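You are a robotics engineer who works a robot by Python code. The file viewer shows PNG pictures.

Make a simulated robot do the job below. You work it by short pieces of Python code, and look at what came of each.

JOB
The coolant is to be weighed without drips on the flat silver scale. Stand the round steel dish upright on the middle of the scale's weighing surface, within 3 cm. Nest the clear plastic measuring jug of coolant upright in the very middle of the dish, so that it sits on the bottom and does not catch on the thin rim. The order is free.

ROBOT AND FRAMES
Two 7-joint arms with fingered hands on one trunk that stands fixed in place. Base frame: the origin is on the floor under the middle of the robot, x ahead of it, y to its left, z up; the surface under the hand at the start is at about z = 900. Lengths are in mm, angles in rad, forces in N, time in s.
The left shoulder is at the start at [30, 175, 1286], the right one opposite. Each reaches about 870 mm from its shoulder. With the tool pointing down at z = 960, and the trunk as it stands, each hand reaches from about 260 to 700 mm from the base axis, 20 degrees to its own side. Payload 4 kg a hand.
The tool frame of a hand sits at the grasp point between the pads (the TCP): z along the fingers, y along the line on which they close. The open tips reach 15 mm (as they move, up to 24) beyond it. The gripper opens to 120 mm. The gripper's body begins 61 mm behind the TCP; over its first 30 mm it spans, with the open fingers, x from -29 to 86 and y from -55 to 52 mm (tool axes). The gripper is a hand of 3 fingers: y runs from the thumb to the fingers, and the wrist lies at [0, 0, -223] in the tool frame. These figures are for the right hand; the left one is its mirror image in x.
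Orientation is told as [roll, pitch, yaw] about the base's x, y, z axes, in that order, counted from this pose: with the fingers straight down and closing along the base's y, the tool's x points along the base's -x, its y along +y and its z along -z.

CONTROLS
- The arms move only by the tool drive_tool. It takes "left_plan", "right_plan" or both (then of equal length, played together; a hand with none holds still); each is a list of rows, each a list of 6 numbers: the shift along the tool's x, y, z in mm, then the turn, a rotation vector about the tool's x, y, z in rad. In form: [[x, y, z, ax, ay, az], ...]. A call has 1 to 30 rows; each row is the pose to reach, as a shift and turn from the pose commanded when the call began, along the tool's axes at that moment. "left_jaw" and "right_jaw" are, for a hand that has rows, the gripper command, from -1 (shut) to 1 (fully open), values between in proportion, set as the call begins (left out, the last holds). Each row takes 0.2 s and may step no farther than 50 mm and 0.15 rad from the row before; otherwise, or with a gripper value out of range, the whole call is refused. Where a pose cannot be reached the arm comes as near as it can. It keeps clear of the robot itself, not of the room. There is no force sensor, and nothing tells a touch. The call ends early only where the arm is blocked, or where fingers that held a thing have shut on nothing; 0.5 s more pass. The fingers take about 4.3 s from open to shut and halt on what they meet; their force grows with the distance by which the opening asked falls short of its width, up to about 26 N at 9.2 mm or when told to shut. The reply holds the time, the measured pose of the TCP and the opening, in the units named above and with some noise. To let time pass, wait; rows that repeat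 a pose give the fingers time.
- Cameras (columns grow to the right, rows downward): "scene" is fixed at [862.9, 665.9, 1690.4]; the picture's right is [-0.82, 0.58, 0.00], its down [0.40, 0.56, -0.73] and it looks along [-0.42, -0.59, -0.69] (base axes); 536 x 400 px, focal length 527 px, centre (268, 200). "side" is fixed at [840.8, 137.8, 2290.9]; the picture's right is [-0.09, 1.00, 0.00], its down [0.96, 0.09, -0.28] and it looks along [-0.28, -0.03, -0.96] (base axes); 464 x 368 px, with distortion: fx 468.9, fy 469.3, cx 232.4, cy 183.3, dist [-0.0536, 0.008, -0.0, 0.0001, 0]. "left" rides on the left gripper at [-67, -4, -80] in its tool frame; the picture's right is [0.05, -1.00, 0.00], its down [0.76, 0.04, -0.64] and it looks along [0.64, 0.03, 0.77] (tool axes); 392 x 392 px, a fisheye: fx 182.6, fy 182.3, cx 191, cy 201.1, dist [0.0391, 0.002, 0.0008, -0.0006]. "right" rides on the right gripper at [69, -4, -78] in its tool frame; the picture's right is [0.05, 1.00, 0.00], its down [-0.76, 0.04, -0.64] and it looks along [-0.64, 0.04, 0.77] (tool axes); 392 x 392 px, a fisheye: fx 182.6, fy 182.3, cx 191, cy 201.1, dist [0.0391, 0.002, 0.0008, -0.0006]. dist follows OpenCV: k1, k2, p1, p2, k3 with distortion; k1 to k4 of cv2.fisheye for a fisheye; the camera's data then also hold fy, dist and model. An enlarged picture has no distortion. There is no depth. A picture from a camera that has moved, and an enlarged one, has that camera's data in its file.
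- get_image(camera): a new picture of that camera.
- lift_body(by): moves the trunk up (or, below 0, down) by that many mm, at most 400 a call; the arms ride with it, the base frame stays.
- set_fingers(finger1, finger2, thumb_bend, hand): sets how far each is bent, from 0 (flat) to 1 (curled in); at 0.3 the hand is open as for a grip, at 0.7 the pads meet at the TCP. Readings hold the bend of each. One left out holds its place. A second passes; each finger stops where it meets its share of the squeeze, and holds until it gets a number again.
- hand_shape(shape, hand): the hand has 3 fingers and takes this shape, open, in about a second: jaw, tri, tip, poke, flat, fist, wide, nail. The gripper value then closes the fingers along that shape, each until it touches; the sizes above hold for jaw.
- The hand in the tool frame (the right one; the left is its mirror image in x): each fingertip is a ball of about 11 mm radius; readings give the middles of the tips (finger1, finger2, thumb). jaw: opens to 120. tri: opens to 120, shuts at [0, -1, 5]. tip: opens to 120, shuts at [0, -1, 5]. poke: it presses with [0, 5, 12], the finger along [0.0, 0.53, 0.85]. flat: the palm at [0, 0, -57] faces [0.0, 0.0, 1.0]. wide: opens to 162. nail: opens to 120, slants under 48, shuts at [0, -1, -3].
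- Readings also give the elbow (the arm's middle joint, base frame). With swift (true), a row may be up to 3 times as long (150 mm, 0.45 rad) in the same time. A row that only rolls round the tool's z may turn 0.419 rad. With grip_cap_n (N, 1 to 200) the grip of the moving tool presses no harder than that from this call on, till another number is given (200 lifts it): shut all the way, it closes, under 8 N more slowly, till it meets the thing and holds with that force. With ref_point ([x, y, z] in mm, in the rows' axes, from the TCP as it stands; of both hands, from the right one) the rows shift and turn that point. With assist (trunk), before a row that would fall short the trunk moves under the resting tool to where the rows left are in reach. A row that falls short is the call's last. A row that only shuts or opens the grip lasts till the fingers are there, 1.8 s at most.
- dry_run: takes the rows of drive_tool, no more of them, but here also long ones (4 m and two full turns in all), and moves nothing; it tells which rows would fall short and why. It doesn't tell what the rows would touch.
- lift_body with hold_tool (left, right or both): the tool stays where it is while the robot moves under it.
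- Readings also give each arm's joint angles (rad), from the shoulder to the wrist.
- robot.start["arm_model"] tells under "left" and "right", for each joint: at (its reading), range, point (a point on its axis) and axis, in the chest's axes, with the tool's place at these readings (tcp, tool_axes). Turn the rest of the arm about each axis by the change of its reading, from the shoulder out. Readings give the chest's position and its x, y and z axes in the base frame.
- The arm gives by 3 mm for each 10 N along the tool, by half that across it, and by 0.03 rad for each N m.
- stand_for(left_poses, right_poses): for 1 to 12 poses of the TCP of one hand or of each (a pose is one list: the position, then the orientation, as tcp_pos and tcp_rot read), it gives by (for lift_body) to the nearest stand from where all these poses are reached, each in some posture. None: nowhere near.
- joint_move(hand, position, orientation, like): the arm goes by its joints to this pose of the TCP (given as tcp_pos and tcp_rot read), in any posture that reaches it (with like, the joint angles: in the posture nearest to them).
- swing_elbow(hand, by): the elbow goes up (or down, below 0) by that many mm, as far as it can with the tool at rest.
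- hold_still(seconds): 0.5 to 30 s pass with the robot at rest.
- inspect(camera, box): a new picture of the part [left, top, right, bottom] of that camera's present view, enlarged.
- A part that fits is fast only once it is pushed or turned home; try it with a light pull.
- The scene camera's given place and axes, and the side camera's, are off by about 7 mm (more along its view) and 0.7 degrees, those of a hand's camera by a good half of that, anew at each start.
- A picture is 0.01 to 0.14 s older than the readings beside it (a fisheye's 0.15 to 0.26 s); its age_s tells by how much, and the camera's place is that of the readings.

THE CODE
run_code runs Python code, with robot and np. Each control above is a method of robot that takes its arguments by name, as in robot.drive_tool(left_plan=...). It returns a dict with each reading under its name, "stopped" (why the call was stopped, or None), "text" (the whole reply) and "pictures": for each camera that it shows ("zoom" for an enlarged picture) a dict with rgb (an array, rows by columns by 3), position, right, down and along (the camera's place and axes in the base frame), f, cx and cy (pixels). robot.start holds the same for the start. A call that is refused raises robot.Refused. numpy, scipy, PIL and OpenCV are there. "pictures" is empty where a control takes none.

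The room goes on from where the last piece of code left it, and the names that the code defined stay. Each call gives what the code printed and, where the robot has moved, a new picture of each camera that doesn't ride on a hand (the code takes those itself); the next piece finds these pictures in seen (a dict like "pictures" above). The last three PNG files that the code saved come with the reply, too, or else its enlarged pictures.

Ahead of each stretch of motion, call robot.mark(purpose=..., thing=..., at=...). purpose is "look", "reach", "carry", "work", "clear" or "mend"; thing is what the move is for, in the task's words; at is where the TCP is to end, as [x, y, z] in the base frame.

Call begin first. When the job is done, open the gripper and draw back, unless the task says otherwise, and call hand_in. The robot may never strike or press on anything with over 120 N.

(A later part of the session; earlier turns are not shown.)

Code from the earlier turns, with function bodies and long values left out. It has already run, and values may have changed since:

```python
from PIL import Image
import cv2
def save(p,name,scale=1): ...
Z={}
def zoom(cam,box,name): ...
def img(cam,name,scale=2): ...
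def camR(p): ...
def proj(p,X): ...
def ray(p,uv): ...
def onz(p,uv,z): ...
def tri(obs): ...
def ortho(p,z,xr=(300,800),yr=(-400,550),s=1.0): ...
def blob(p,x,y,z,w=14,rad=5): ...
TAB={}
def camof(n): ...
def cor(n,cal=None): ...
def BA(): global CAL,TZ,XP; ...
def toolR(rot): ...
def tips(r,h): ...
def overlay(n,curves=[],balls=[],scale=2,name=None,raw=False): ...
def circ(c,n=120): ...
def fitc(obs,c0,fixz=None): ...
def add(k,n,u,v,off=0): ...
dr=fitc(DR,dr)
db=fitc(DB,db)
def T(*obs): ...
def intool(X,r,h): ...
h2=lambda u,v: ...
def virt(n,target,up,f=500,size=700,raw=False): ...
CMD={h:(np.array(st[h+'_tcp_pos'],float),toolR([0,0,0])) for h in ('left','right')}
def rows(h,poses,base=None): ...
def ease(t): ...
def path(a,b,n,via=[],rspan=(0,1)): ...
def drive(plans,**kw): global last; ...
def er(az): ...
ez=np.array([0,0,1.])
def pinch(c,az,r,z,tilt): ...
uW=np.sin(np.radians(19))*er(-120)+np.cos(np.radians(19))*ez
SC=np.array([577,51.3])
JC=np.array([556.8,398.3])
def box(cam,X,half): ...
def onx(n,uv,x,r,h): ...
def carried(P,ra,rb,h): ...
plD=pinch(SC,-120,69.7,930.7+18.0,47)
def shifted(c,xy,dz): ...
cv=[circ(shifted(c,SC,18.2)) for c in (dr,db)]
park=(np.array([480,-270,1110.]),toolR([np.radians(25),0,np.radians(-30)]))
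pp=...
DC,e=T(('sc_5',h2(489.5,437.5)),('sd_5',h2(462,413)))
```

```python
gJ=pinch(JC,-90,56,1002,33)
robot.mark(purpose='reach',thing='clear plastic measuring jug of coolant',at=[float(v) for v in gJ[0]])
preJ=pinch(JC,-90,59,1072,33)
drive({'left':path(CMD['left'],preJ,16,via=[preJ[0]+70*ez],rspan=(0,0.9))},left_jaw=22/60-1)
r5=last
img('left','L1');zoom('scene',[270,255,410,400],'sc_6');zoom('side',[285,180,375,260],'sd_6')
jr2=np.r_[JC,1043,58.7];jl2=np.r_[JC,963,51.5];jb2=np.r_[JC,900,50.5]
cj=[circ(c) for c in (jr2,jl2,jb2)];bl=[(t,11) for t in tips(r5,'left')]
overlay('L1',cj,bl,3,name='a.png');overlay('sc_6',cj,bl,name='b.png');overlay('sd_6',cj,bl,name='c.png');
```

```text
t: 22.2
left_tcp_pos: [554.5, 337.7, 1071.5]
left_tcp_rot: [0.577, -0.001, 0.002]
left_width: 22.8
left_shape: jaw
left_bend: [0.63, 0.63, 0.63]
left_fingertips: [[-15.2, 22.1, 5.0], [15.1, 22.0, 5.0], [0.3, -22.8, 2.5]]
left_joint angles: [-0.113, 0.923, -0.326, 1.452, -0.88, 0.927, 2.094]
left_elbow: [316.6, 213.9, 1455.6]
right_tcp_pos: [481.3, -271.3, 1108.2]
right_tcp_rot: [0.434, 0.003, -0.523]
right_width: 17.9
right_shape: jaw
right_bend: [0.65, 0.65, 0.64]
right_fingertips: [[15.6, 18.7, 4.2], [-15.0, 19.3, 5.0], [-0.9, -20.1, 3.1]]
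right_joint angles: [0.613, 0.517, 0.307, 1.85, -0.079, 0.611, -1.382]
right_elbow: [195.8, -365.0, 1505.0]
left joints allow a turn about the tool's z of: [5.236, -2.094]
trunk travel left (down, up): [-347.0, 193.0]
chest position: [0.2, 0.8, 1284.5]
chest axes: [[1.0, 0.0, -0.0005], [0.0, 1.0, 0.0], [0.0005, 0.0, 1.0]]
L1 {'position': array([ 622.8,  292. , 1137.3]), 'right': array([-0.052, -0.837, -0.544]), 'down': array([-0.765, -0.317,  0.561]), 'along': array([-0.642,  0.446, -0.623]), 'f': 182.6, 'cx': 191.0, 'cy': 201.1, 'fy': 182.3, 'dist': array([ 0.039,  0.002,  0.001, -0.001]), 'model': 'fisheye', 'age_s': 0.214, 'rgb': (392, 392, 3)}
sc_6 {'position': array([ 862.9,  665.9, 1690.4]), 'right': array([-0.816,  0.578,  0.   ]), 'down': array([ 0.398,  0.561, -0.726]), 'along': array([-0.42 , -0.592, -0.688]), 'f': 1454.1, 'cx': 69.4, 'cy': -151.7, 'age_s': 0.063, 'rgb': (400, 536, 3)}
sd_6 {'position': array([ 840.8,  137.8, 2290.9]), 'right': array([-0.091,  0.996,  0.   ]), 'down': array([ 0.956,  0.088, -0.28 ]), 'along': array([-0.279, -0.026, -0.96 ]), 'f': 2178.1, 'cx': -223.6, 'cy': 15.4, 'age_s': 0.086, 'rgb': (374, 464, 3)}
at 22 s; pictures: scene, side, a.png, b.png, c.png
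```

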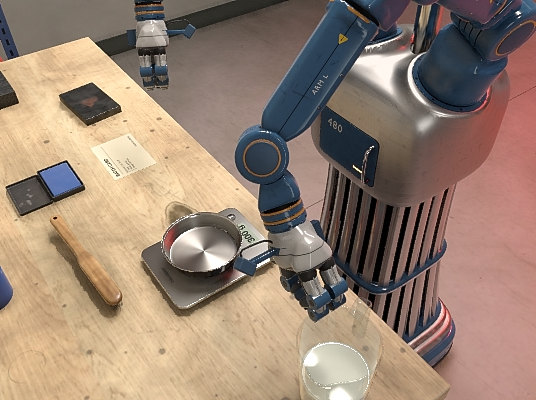

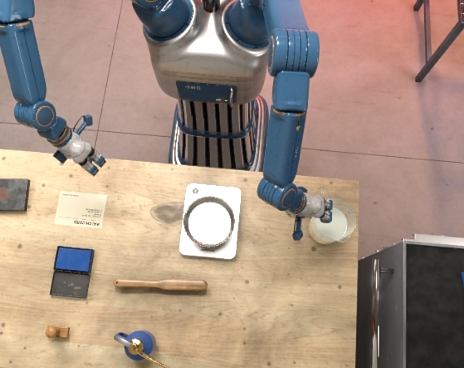

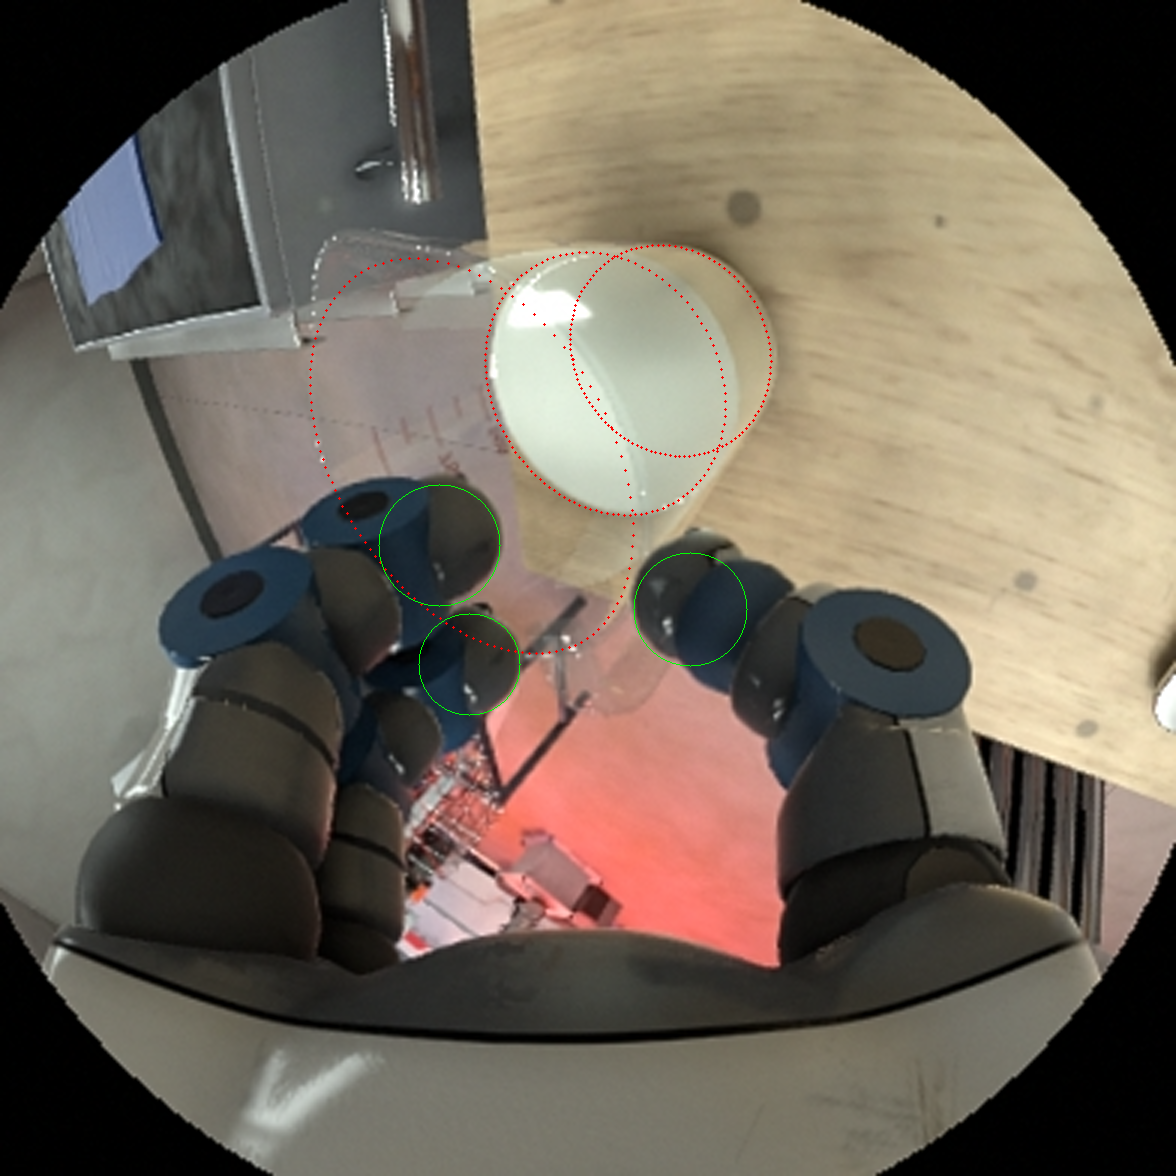

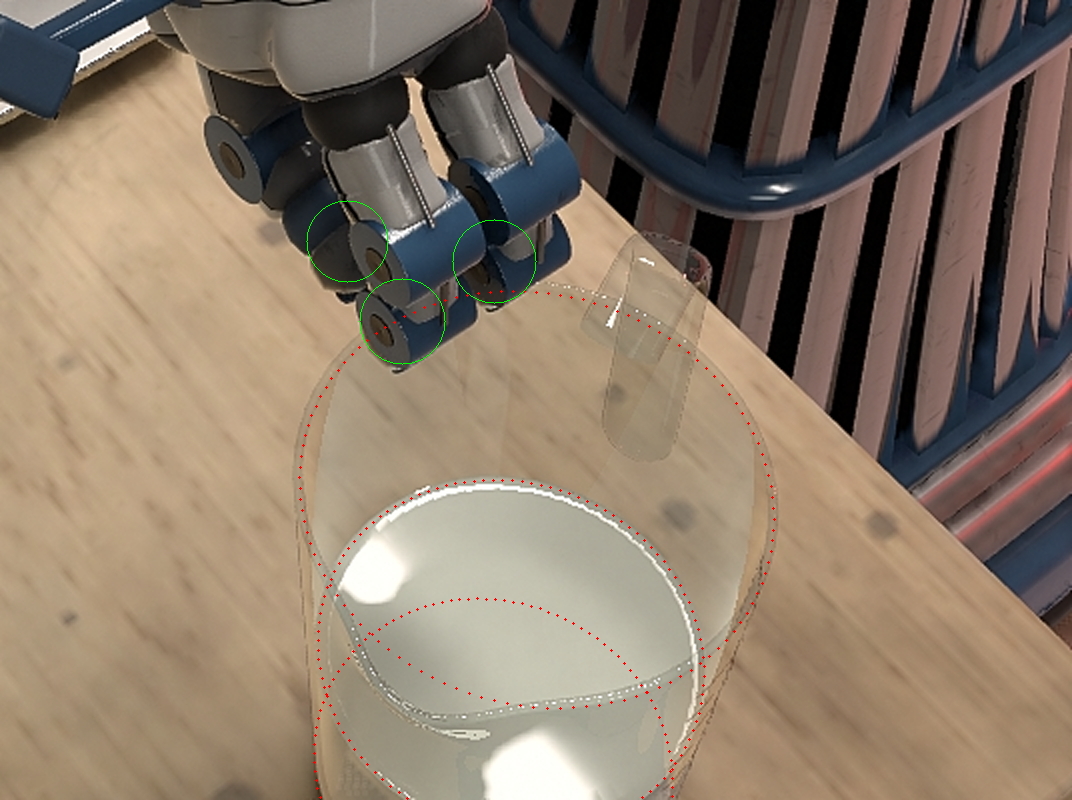

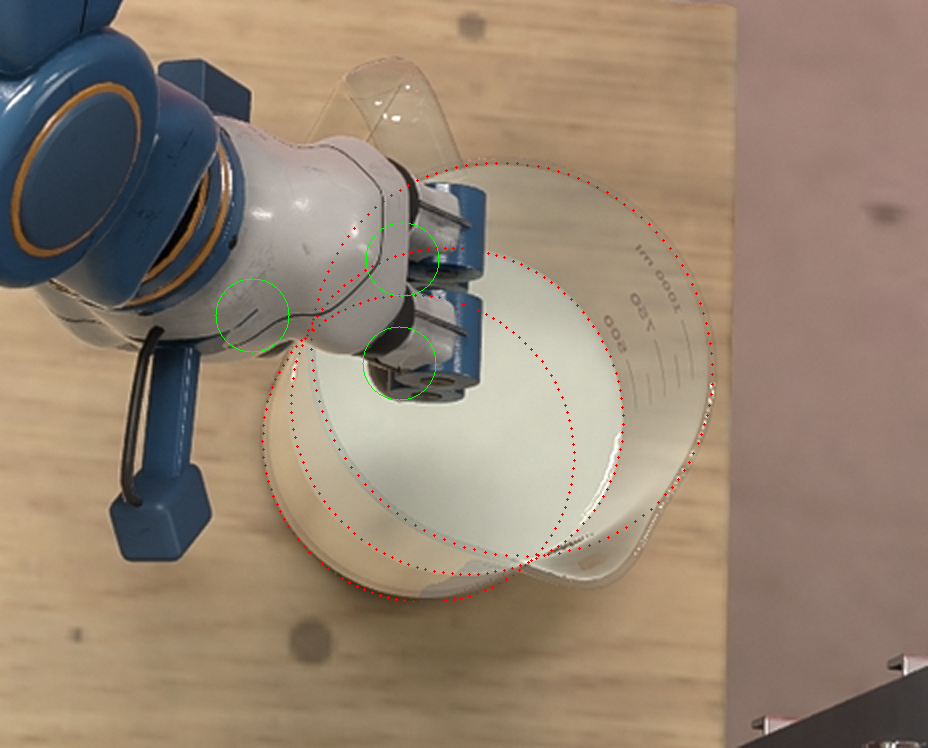

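```python
for k,u,v in [('k8',743,207),('k13',939,221),('k2',1025,580),('k1',1086,728)]:
    uv=np.array([u+.5,v+.5])/3;print(k,onz(cor('L1'),uv,TZ)-XP[k]);TAB[k].append(('L1',uv))
BA()
zoom('left',[95,65,270,245],'L_1z')
def enh(n,name,scale=3):
    im=np.asarray(Z[n]['rgb']).astype(np.uint8);lab=cv2.cvtColor(im,cv2.COLOR_RGB2LAB)
    lab[...,0]=cv2.createCLAHE(3.0,(8,8)).apply(lab[...,0]);im=cv2.cvtColor(lab,cv2.COLOR_LAB2RGB)
    Image.fromarray(cv2.resize(im,None,fx=scale,fy=scale,interpolation=cv2.INTER_CUBIC)).save(name)
enh('L_1z','a.png');overlay('L_1z',cj,bl,3,name='b.png');
```

```text
k8 [ 1.063 -2.876  0.   ]
k13 [ 1.68 -2.09  0.  ]
k2 [ 2.676 -2.733  0.   ]
k1 [ 2.601 -3.385  0.   ]
rms 0.695065031580256 max 3.1778069456087703 TZ 899.9295552351339 1.1461079444291624 pt sd [1.077 0.764]
[[ -1.601   1.553   7.962   0.003   0.001   0.017]
 [  3.264  -2.919  -4.653  -0.006   0.001   0.003]
 [ -0.261  -1.808   7.842   0.009   0.008   0.005]
 [  1.232   4.823 -10.221  -0.001   0.001   0.004]]
dishc [ 596.337 -168.332  913.182]
tare [481.797  -4.358 918.516]
d1 [471.145  20.021 918.539]
d2 [470.982  81.351 917.35 ]
d3 [494.707  81.537 918.304]
L_1z {'position': array([ 622.8,  292. , 1137.3]), 'right': array([-0.052, -0.837, -0.544]), 'down': array([-0.765, -0.317,  0.561]), 'along': array([-0.642,  0.446, -0.623]), 'f': 309.7, 'cx': 218.2, 'cy': 309.0, 'age_s': 0.214, 'rgb': (392, 392, 3)}
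at 22 s; pictures: L_1z.png, a.png, b.png
```

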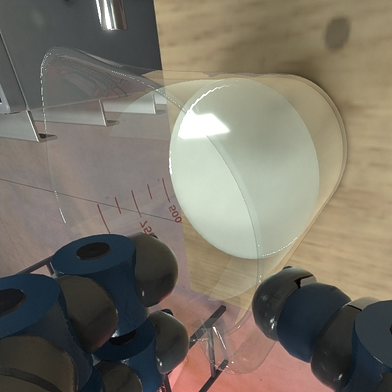

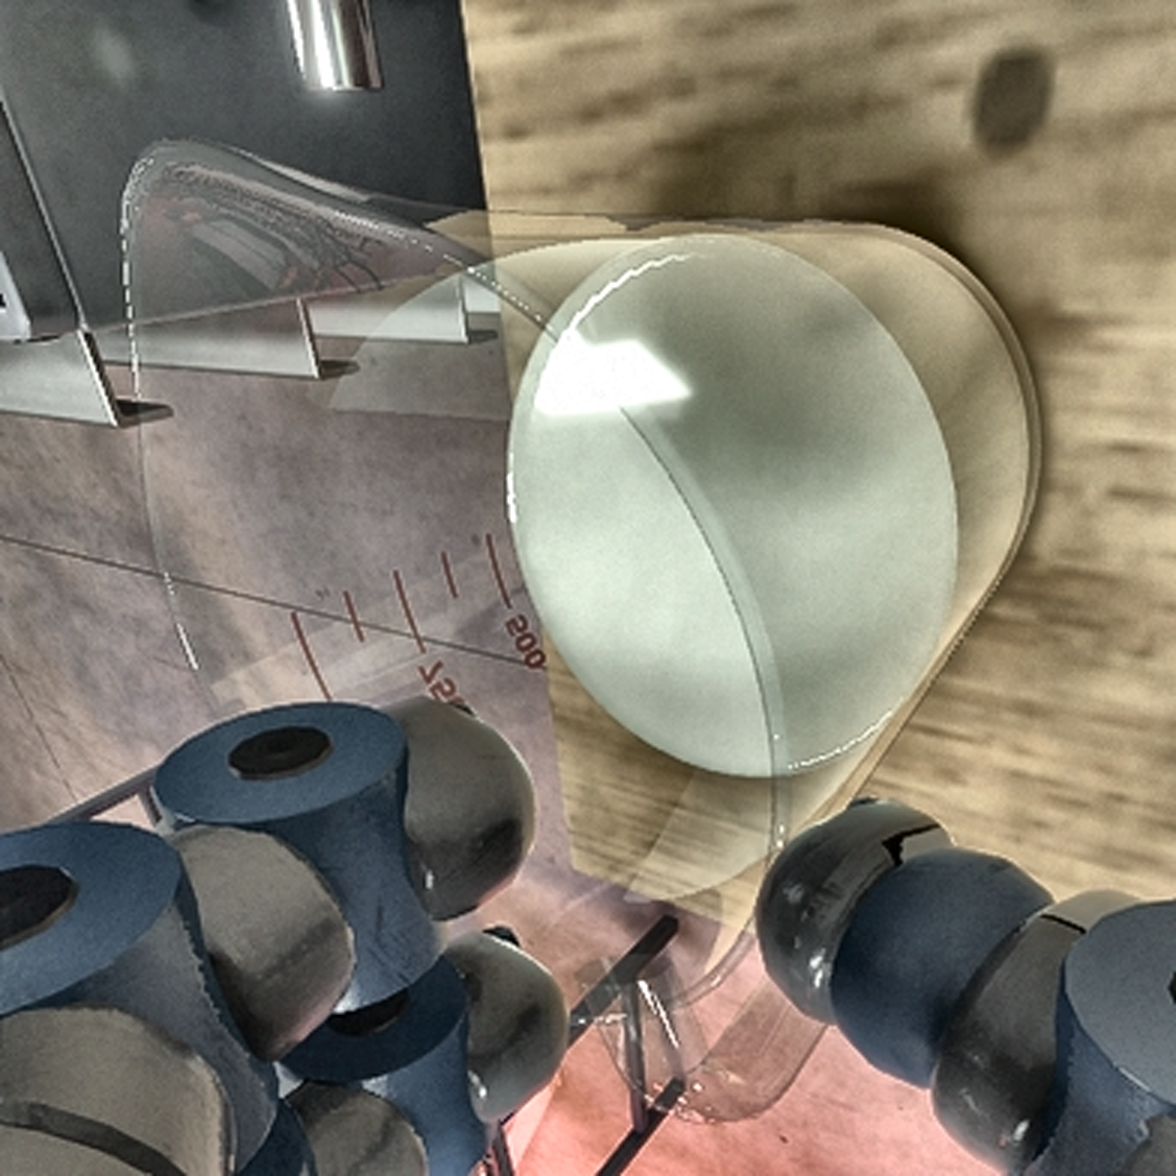

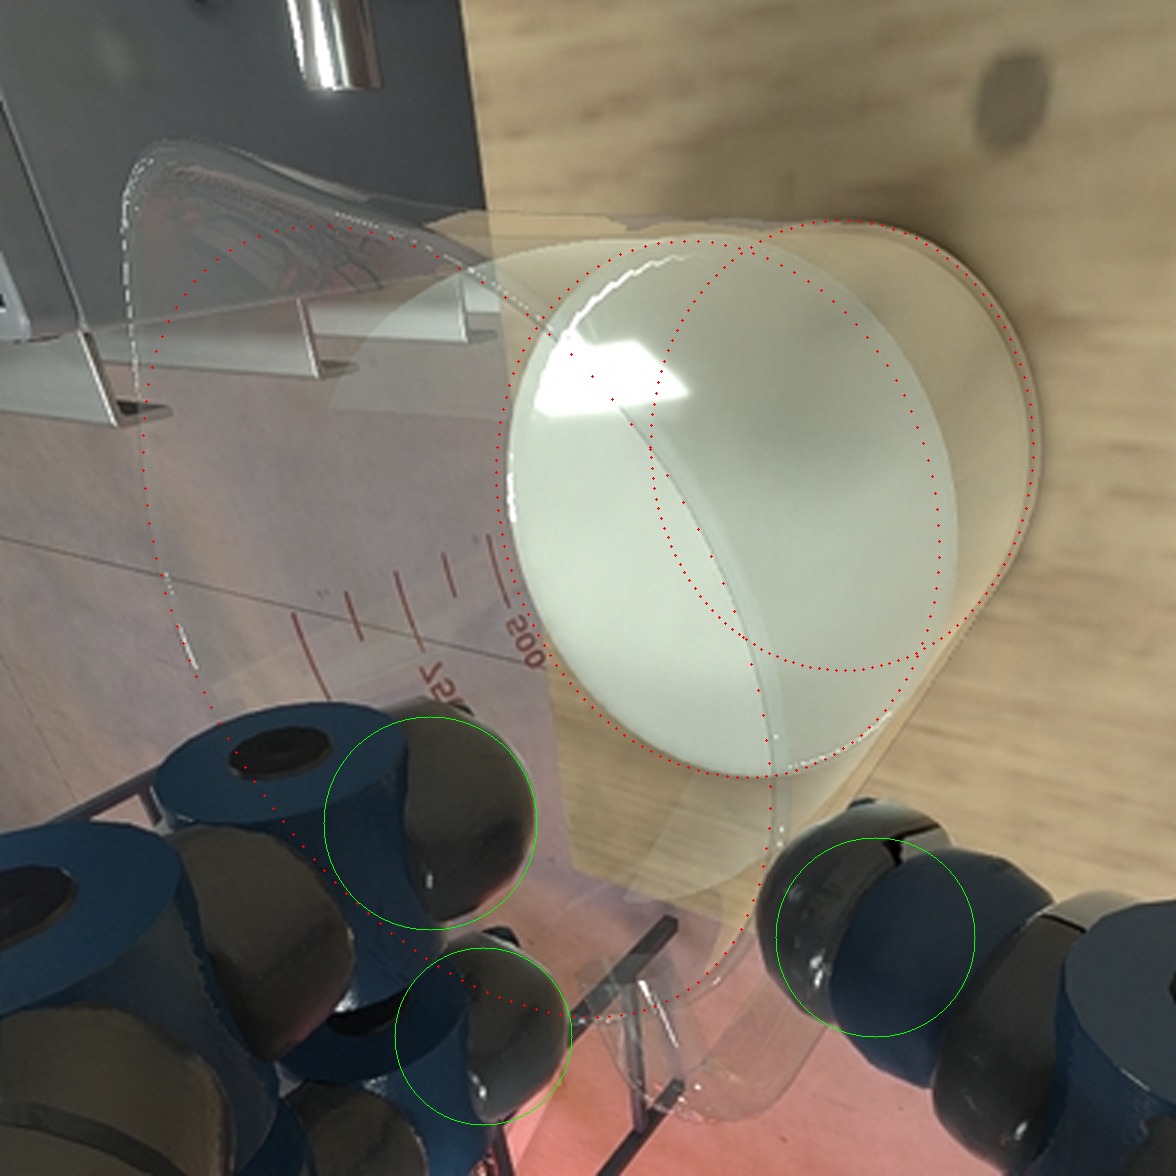

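```python
JC=np.array([557.3,397.5])
gJ=pinch(JC,-90,56.3,1003,33)
robot.mark(purpose='reach',thing='clear plastic measuring jug of coolant',at=[float(v) for v in gJ[0]])
drive({'left':path(CMD['left'],gJ,8,via=[CMD['left'][0]-30*ez])})
if last['stopped'] is None:
    drive({'left':[gJ]},left_jaw=-1)
r6=last
jr2=np.r_[JC,1043,59.8];jl2=np.r_[JC,961,52];jb2=np.r_[JC,900,51]
cj=[circ(c) for c in (jr2,jl2,jb2)];bl=[(t,11) for t in tips(r6,'left')]
img('left','L2');zoom('scene',[270,255,410,400],'sc_7');zoom('side',[285,180,375,260],'sd_7')
overlay('L2',cj,[],3,name='a.png');overlay('sc_7',cj,name='b.png');overlay('sd_7',cj,name='c.png');
```

```text
t: 24.2
left_tcp_pos: [556.9, 340.5, 999.8]
left_tcp_rot: [0.577, -0.001, 0.002]
left_width: 22.8
left_shape: jaw
left_bend: [0.63, 0.63, 0.63]
left_fingertips: [[-15.2, 22.1, 5.0], [15.1, 22.0, 5.0], [0.3, -22.8, 2.5]]
left_joint angles: [-0.059, 1.075, -0.326, 1.398, -0.923, 0.84, 2.176]
left_elbow: [339.8, 211.3, 1410.3]
right_tcp_pos: [480.9, -272.8, 1108.6]
right_tcp_rot: [0.434, 0.003, -0.523]
right_width: 17.9
right_shape: jaw
right_bend: [0.65, 0.65, 0.64]
right_fingertips: [[15.6, 18.7, 4.2], [-15.0, 19.3, 5.0], [-0.9, -20.1, 3.1]]
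right_joint angles: [0.614, 0.518, 0.307, 1.85, -0.079, 0.611, -1.384]
right_elbow: [195.8, -365.0, 1505.0]
left joints allow a turn about the tool's z of: [5.236, -2.094]
trunk travel left (down, up): [-347.0, 193.0]
chest position: [0.1, 0.8, 1284.5]
chest axes: [[1.0, 0.0, -0.0004], [0.0, 1.0, 0.0], [0.0004, 0.0, 1.0]]
t: 26.3
left_tcp_pos: [556.1, 341.8, 1002.2]
left_tcp_rot: [0.566, -0.001, 0.0]
left_width: 7.1
left_shape: jaw
left_bend: [0.74, 0.74, 0.68]
left_fingertips: [[-14.2, 11.6, 4.1], [15.3, 12.4, 3.3], [-0.4, -12.8, 1.9]]
left_joint angles: [-0.054, 1.066, -0.321, 1.401, -0.92, 0.834, 2.168]
left_elbow: [337.0, 213.9, 1409.6]
right_tcp_pos: [482.6, -272.9, 1108.4]
right_tcp_rot: [0.434, 0.003, -0.523]
right_width: 17.9
right_shape: jaw
right_bend: [0.65, 0.65, 0.64]
right_fingertips: [[15.6, 18.7, 4.2], [-15.0, 19.3, 5.0], [-0.9, -20.1, 3.1]]
right_joint angles: [0.614, 0.518, 0.307, 1.85, -0.079, 0.611, -1.384]
right_elbow: [195.8, -365.0, 1505.0]
left joints allow a turn about the tool's z of: [5.236, -2.094]
trunk travel left (down, up): [-347.0, 193.0]
chest position: [1.1, -0.3, 1285.5]
chest axes: [[1.0, 0.0, -0.001], [0.0, 1.0, -0.0003], [0.001, 0.0003, 1.0]]
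L2 {'position': array([ 622.6,  298. , 1065.7]), 'right': array([-0.052, -0.843, -0.535]), 'down': array([-0.764, -0.312,  0.565]), 'along': array([-0.643,  0.438, -0.628]), 'f': 182.6, 'cx': 191.0, 'cy': 201.1, 'fy': 182.3, 'dist': array([ 0.039,  0.002,  0.001, -0.001]), 'model': 'fisheye', 'age_s': 0.192, 'rgb': (392, 392, 3)}
sc_7 {'position': array([ 862.9,  665.9, 1690.4]), 'right': array([-0.816,  0.578,  0.   ]), 'down': array([ 0.398,  0.561, -0.726]), 'along': array([-0.42 , -0.592, -0.688]), 'f': 1454.1, 'cx': 69.4, 'cy': -151.7, 'age_s': 0.108, 'rgb': (400, 536, 3)}
sd_7 {'position': array([ 840.8,  137.8, 2290.9]), 'right': array([-0.091,  0.996,  0.   ]), 'down': array([ 0.956,  0.088, -0.28 ]), 'along': array([-0.279, -0.026, -0.96 ]), 'f': 2178.1, 'cx': -223.6, 'cy': 15.4, 'age_s': 0.064, 'rgb': (374, 464, 3)}
at 26 s; pictures: scene, side, a.png, b.png, c.png
```

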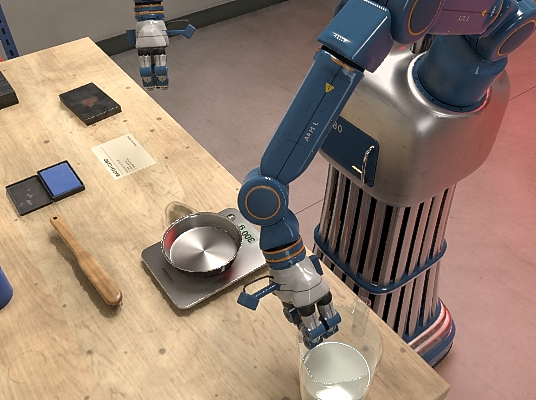

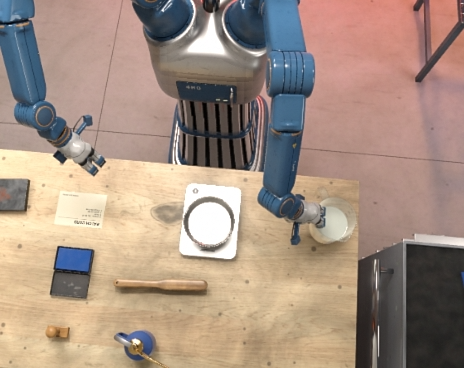

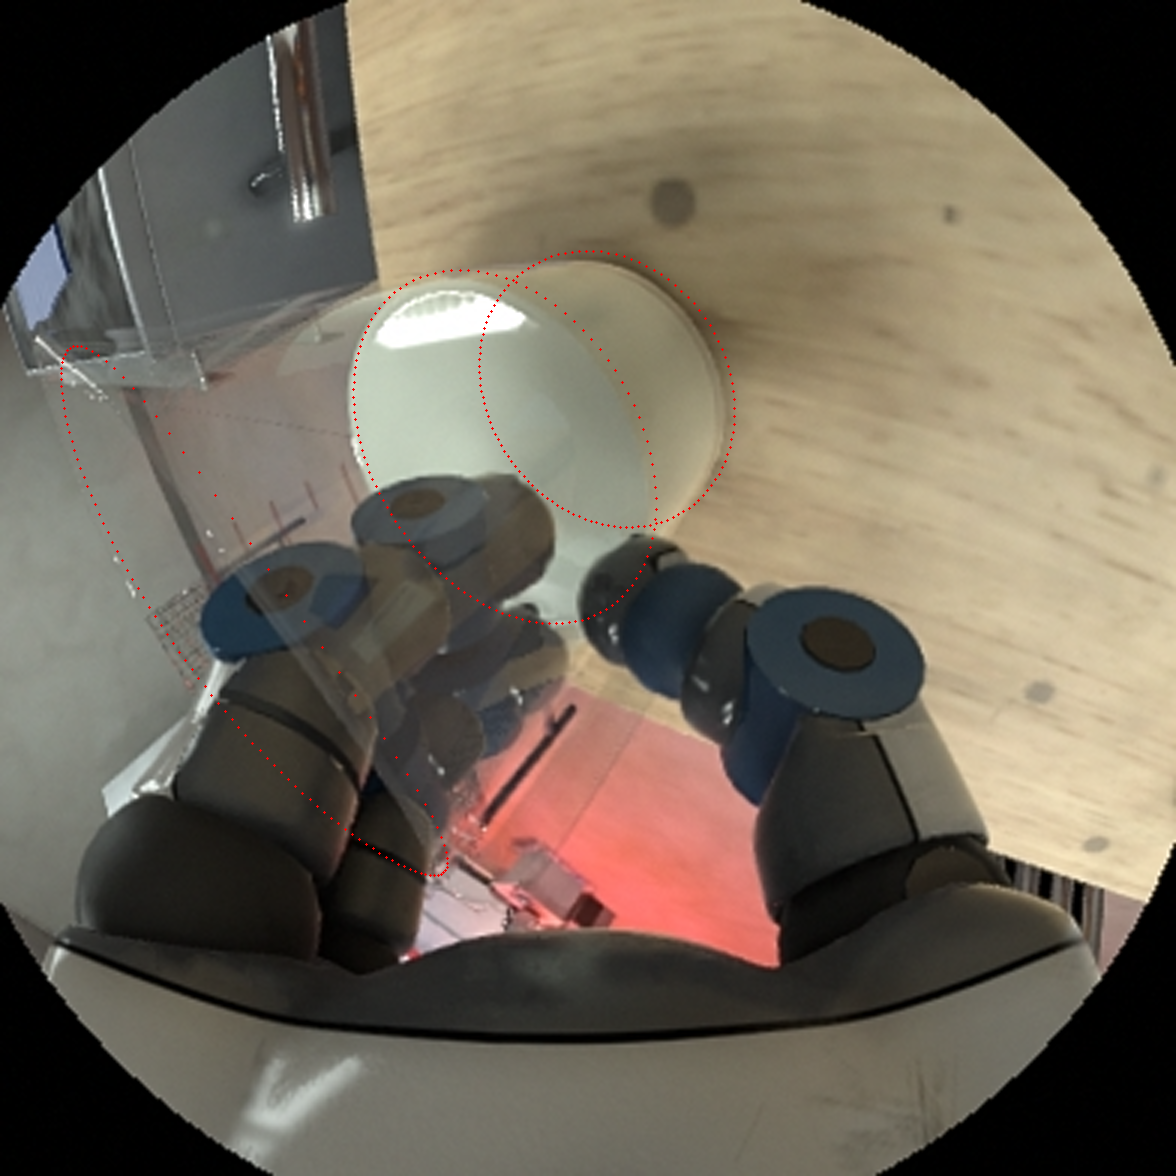

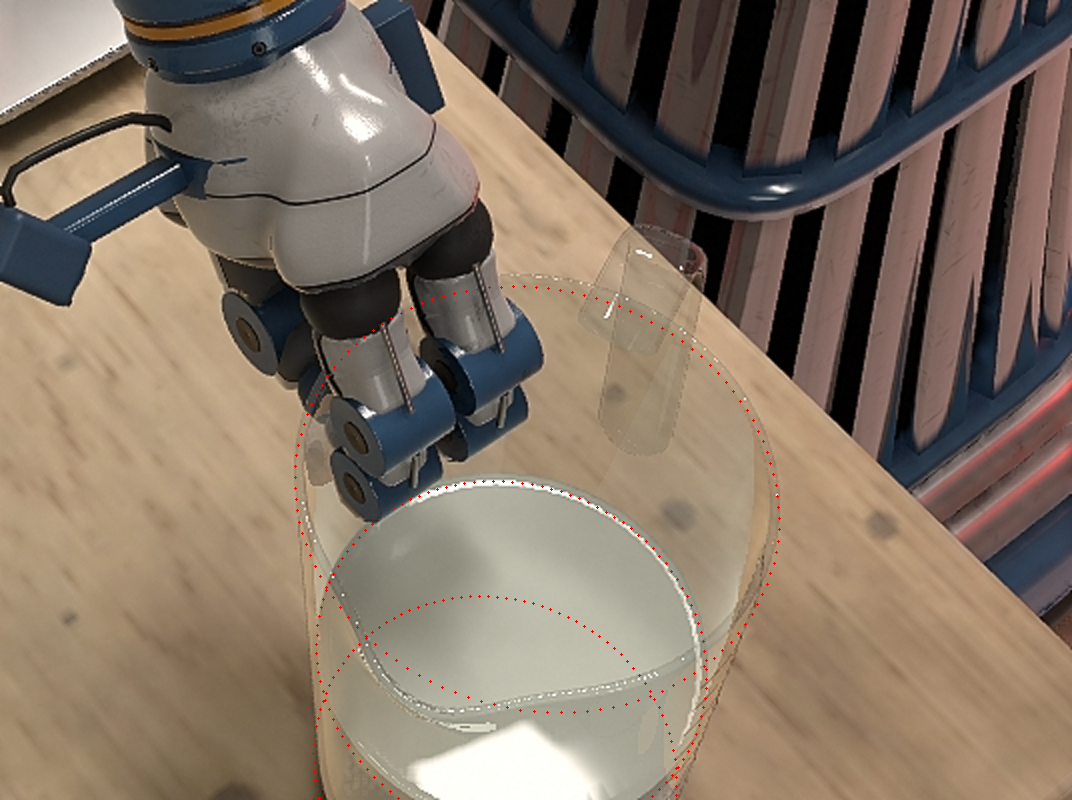

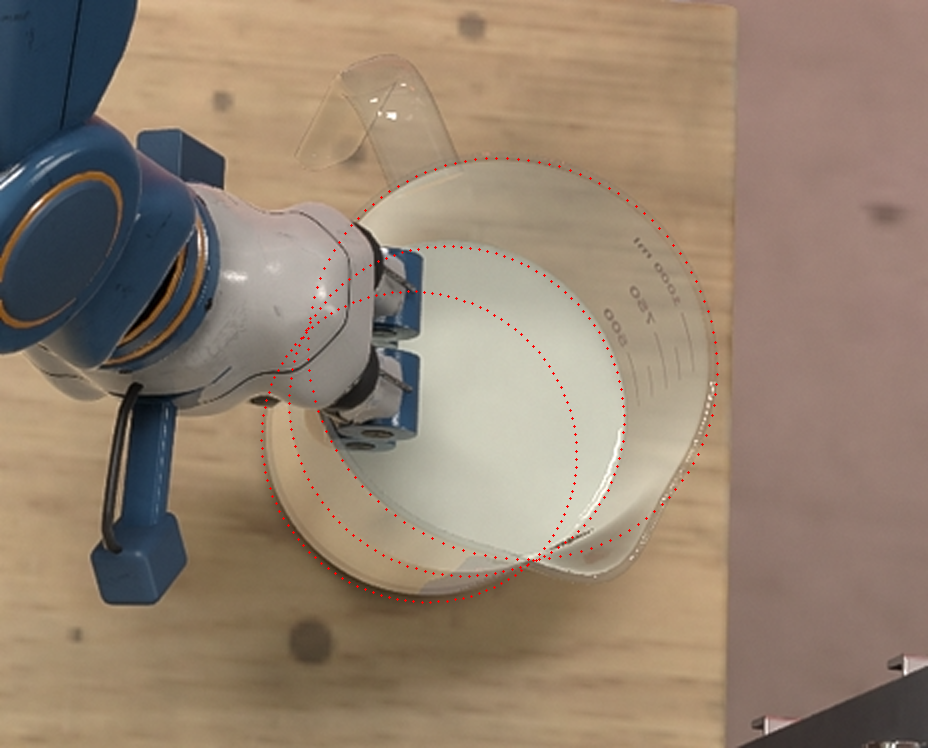

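```python
DC,e=T(('sc_5',h2(489.5,437.5)),('sd_5',h2(462,413)));print(DC,e)
plJ=pinch(DC,-115,56.3,1003+30.5,33)
robot.mark(purpose='carry',thing='clear plastic measuring jug of coolant',at=[float(v) for v in plJ[0]])
up=(gJ[0]+[0,-20,60],gJ[1])
drive({'left':path(CMD['left'],up,8,via=[gJ[0]+40*ez])})
r7=last
cj3=[carried(c,r6,r7,'left') for c in cj]
img('left','L3');zoom('scene',[260,225,410,390],'sc_8');zoom('side',[280,175,375,265],'sd_8')
overlay('L3',cj3,[],3,name='a.png');overlay('sc_8',cj3,name='b.png');overlay('sd_8',cj3,name='c.png');
```

```text
[578.693  49.94  930.637] [0.1, 0.1]
t: 28.9
left_tcp_pos: [557.5, 321.5, 1061.7]
left_tcp_rot: [0.571, 0.004, 0.001]
left_width: 6.9
left_shape: jaw
left_bend: [0.74, 0.74, 0.68]
left_fingertips: [[-14.2, 11.6, 4.1], [15.3, 12.4, 3.3], [-0.4, -12.8, 1.9]]
left_joint angles: [-0.129, 0.951, -0.312, 1.447, -0.878, 0.934, 2.122]
left_elbow: [319.5, 209.0, 1450.4]
right_tcp_pos: [482.5, -273.0, 1108.3]
right_tcp_rot: [0.434, 0.003, -0.523]
right_width: 17.9
right_shape: jaw
right_bend: [0.65, 0.65, 0.64]
right_fingertips: [[15.6, 18.7, 4.2], [-15.0, 19.3, 5.0], [-0.9, -20.1, 3.1]]
right_joint angles: [0.614, 0.518, 0.307, 1.85, -0.079, 0.611, -1.384]
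right_elbow: [195.8, -365.0, 1505.0]
left joints allow a turn about the tool's z of: [5.236, -2.094]
trunk travel left (down, up): [-347.0, 193.0]
chest position: [1.0, -0.4, 1285.5]
chest axes: [[1.0, 0.0, -0.0009], [0.0, 1.0, -0.0003], [0.0009, 0.0003, 1.0]]
L3 {'position': array([ 624.2,  275.7, 1126.8]), 'right': array([-0.055, -0.841, -0.539]), 'down': array([-0.763, -0.312,  0.565]), 'along': array([-0.643,  0.443, -0.625]), 'f': 182.6, 'cx': 191.0, 'cy': 201.1, 'fy': 182.3, 'dist': array([ 0.039,  0.002,  0.001, -0.001]), 'model': 'fisheye', 'age_s': 0.2, 'rgb': (392, 392, 3)}
sc_8 {'position': array([ 862.9,  665.9, 1690.4]), 'right': array([-0.816,  0.578,  0.   ]), 'down': array([ 0.398,  0.561, -0.726]), 'along': array([-0.42 , -0.592, -0.688]), 'f': 1277.8, 'cx': 105.6, 'cy': -60.6, 'age_s': 0.116, 'rgb': (400, 536, 3)}
sd_8 {'position': array([ 840.8,  137.8, 2290.9]), 'right': array([-0.091,  0.996,  0.   ]), 'down': array([ 0.956,  0.088, -0.28 ]), 'along': array([-0.279, -0.026, -0.96 ]), 'f': 1937.9, 'cx': -163.1, 'cy': 34.2, 'age_s': 0.072, 'rgb': (374, 464, 3)}
at 29 s; pictures: scene, side, a.png, b.png, c.png
```

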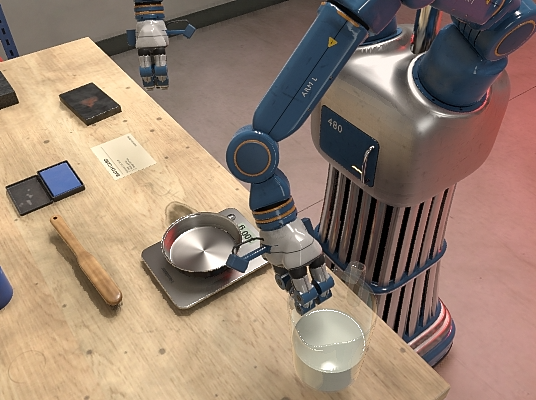

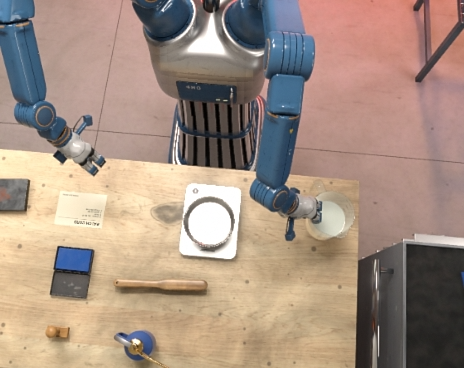

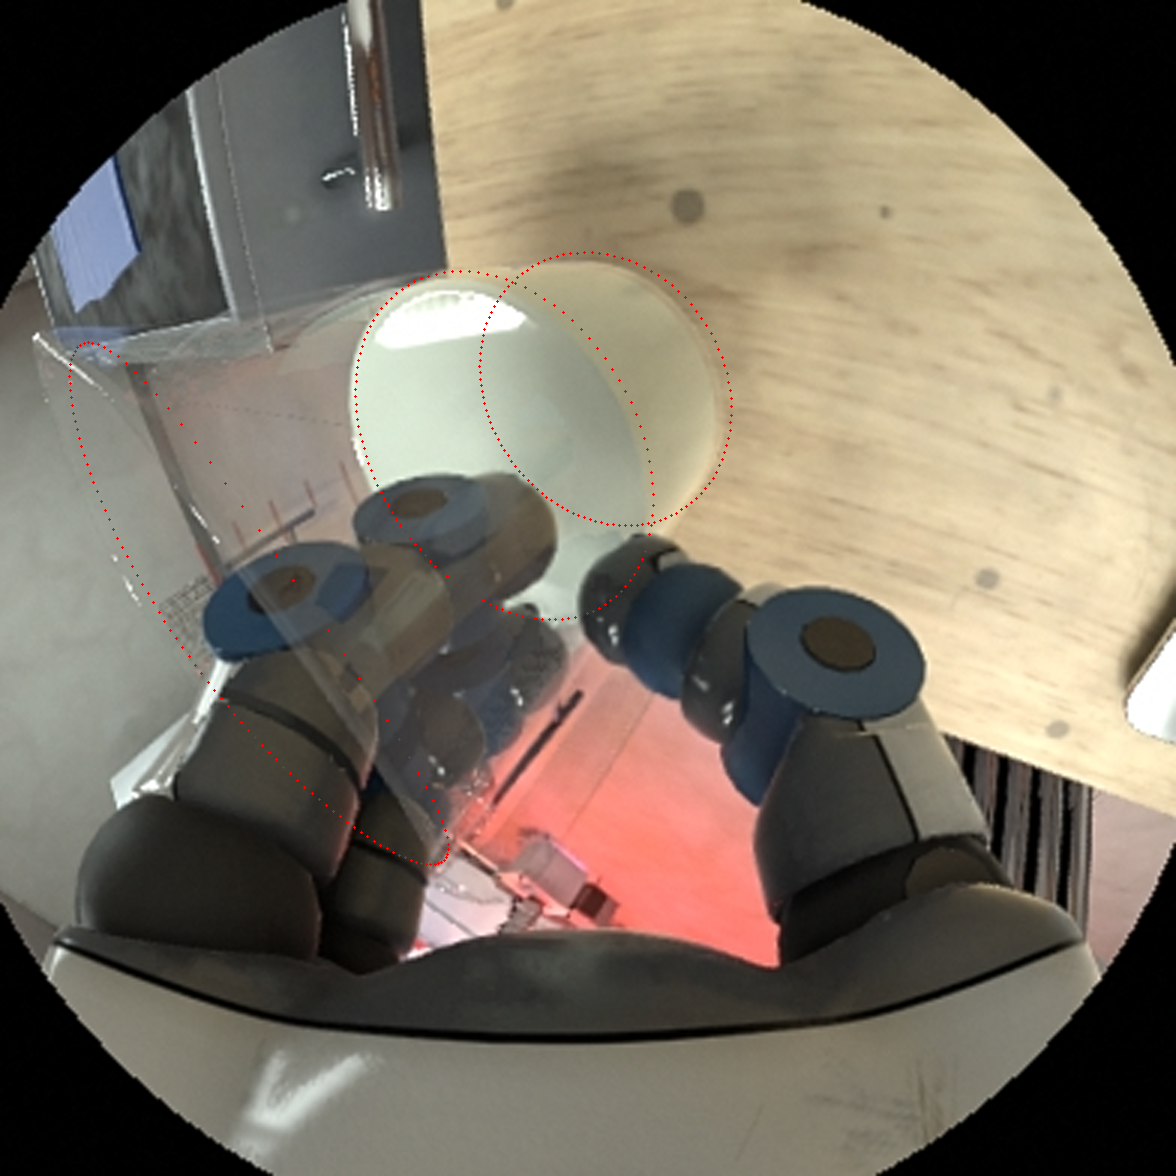

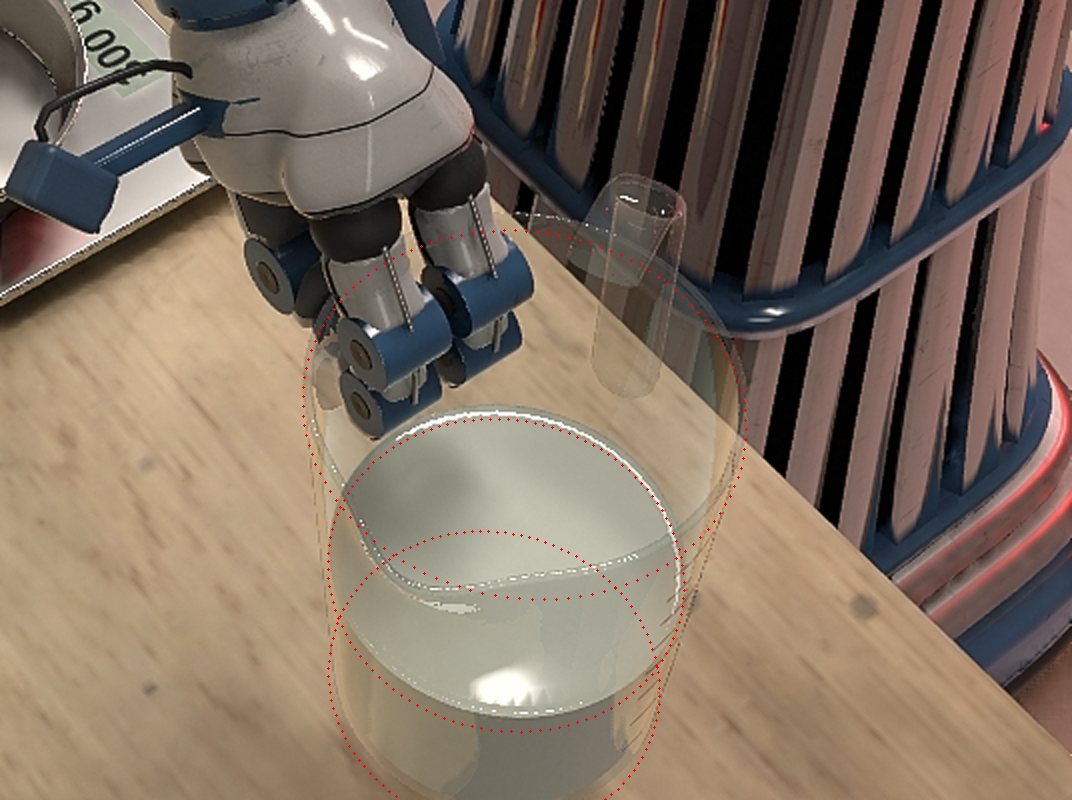

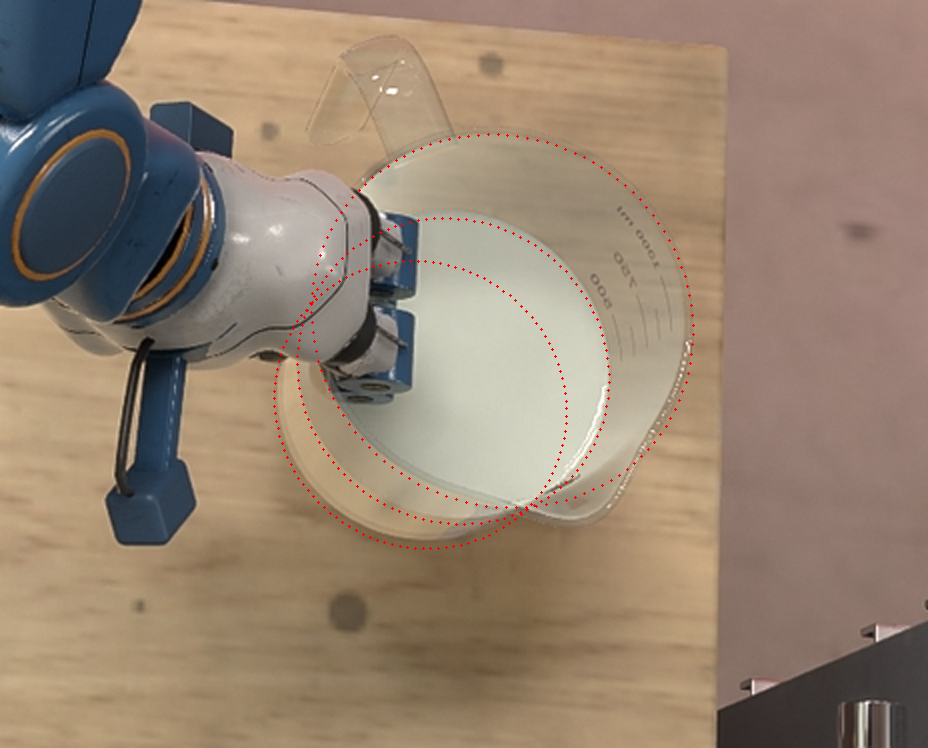

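```python
plJ=pinch(DC+[1.5,0,0],-115,56.3,1003+30.5,33)
robot.mark(purpose='carry',thing='clear plastic measuring jug of coolant',at=[float(v) for v in plJ[0]])
over=(plJ[0]+40*ez,plJ[1])
pp=path(CMD['left'],over,24,via=[CMD['left'][0]+[0,-50,50],over[0]+[0,10,35]],rspan=(0,0.9))
print(np.array([p for p,_ in pp])[::2])
t=robot.dry_run(left_plan=rows('left',pp))['text'];print(t)
if t.startswith('every'):
    drive({'left':pp})
r8=last
cj4=[carried(c,r6,r8,'left') for c in cj];print([c.mean(0) for c in cj4])
img('left','L4');zoom('scene',box('scene',[570,50,1020],85),'sc_9');zoom('side',box('side',[560,50,1020],42),'sd_9')
overlay('L4',cj4,[],3,name='a.png');overlay('sc_9',cj4,scale=3,name='b.png');overlay('sd_9',cj4,scale=3,name='c.png');
```

```text
[[ 557.3    320.168 1063.995]
 [ 557.292  311.109 1070.754]
 [ 557.257  291.334 1080.02 ]
 [ 557.187  261.611 1088.501]
 [ 557.085  224.286 1094.906]
 [ 556.963  182.222 1098.822]
 [ 556.829  138.504 1100.164]
 [ 556.697   96.273 1099.001]
 [ 556.578   58.561 1095.488]
 [ 556.483   28.168 1089.834]
 [ 556.421    7.678 1082.343]
 [ 556.4     -0.573 1074.837]]
every row is in reach
left fingertips at the last pose, as now bent (base frame): [[574.0, 3.0, 1076.0], [547.0, 15.0, 1077.0], [551.0, -11.0, 1064.0]]
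t: 34.0
left_tcp_pos: [555.4, -1.9, 1073.2]
left_tcp_rot: [0.571, 0.0, -0.433]
left_width: 6.9
left_shape: jaw
left_bend: [0.74, 0.74, 0.68]
left_fingertips: [[-14.2, 11.6, 4.1], [15.3, 12.4, 3.3], [-0.4, -12.8, 1.9]]
left_joint angles: [-0.564, 1.176, -0.103, 1.295, -0.887, 1.127, 2.196]
left_elbow: [302.1, 48.2, 1434.1]
right_tcp_pos: [482.6, -273.3, 1108.2]
right_tcp_rot: [0.434, 0.003, -0.523]
right_width: 17.9
right_shape: jaw
right_bend: [0.65, 0.65, 0.64]
right_fingertips: [[15.6, 18.7, 4.2], [-15.0, 19.3, 5.0], [-0.9, -20.1, 3.1]]
right_joint angles: [0.614, 0.518, 0.307, 1.85, -0.079, 0.611, -1.384]
right_elbow: [195.8, -365.0, 1505.0]
left joints allow a turn about the tool's z of: [5.236, -1.745]
trunk travel left (down, up): [-347.0, 193.0]
chest position: [1.2, -0.7, 1285.7]
chest axes: [[1.0, 0.0, -0.001], [0.0, 1.0, 0.0], [0.001, 0.0, 1.0]]
[array([ 579.812,   47.953, 1114.277]), array([ 579.909,   48.36 , 1032.278]), array([579.982,  48.662, 971.279])]
L4 {'position': array([ 596.6,  -72.1, 1136. ]), 'right': array([-0.403, -0.74 , -0.538]), 'down': array([-0.825,  0.038,  0.565]), 'along': array([-0.397,  0.671, -0.626]), 'f': 182.6, 'cx': 191.0, 'cy': 201.1, 'fy': 182.3, 'dist': array([ 0.039,  0.002,  0.001, -0.001]), 'model': 'fisheye', 'age_s': 0.198, 'rgb': (392, 392, 3)}
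sc_9 {'position': array([ 862.9,  665.9, 1690.4]), 'right': array([-0.816,  0.578,  0.   ]), 'down': array([ 0.398,  0.561, -0.726]), 'along': array([-0.42 , -0.592, -0.688]), 'f': 1239.1, 'cx': 420.8, 'cy': 164.7, 'age_s': 0.08, 'rgb': (400, 536, 3)}
sd_9 {'position': array([ 840.8,  137.8, 2290.9]), 'right': array([-0.091,  0.996,  0.   ]), 'down': array([ 0.956,  0.088, -0.28 ]), 'along': array([-0.279, -0.026, -0.96 ]), 'f': 2046.4, 'cx': 338.7, 'cy': 70.0, 'age_s': 0.103, 'rgb': (374, 464, 3)}
at 34 s; pictures: scene, side, a.png, b.png, c.png
```

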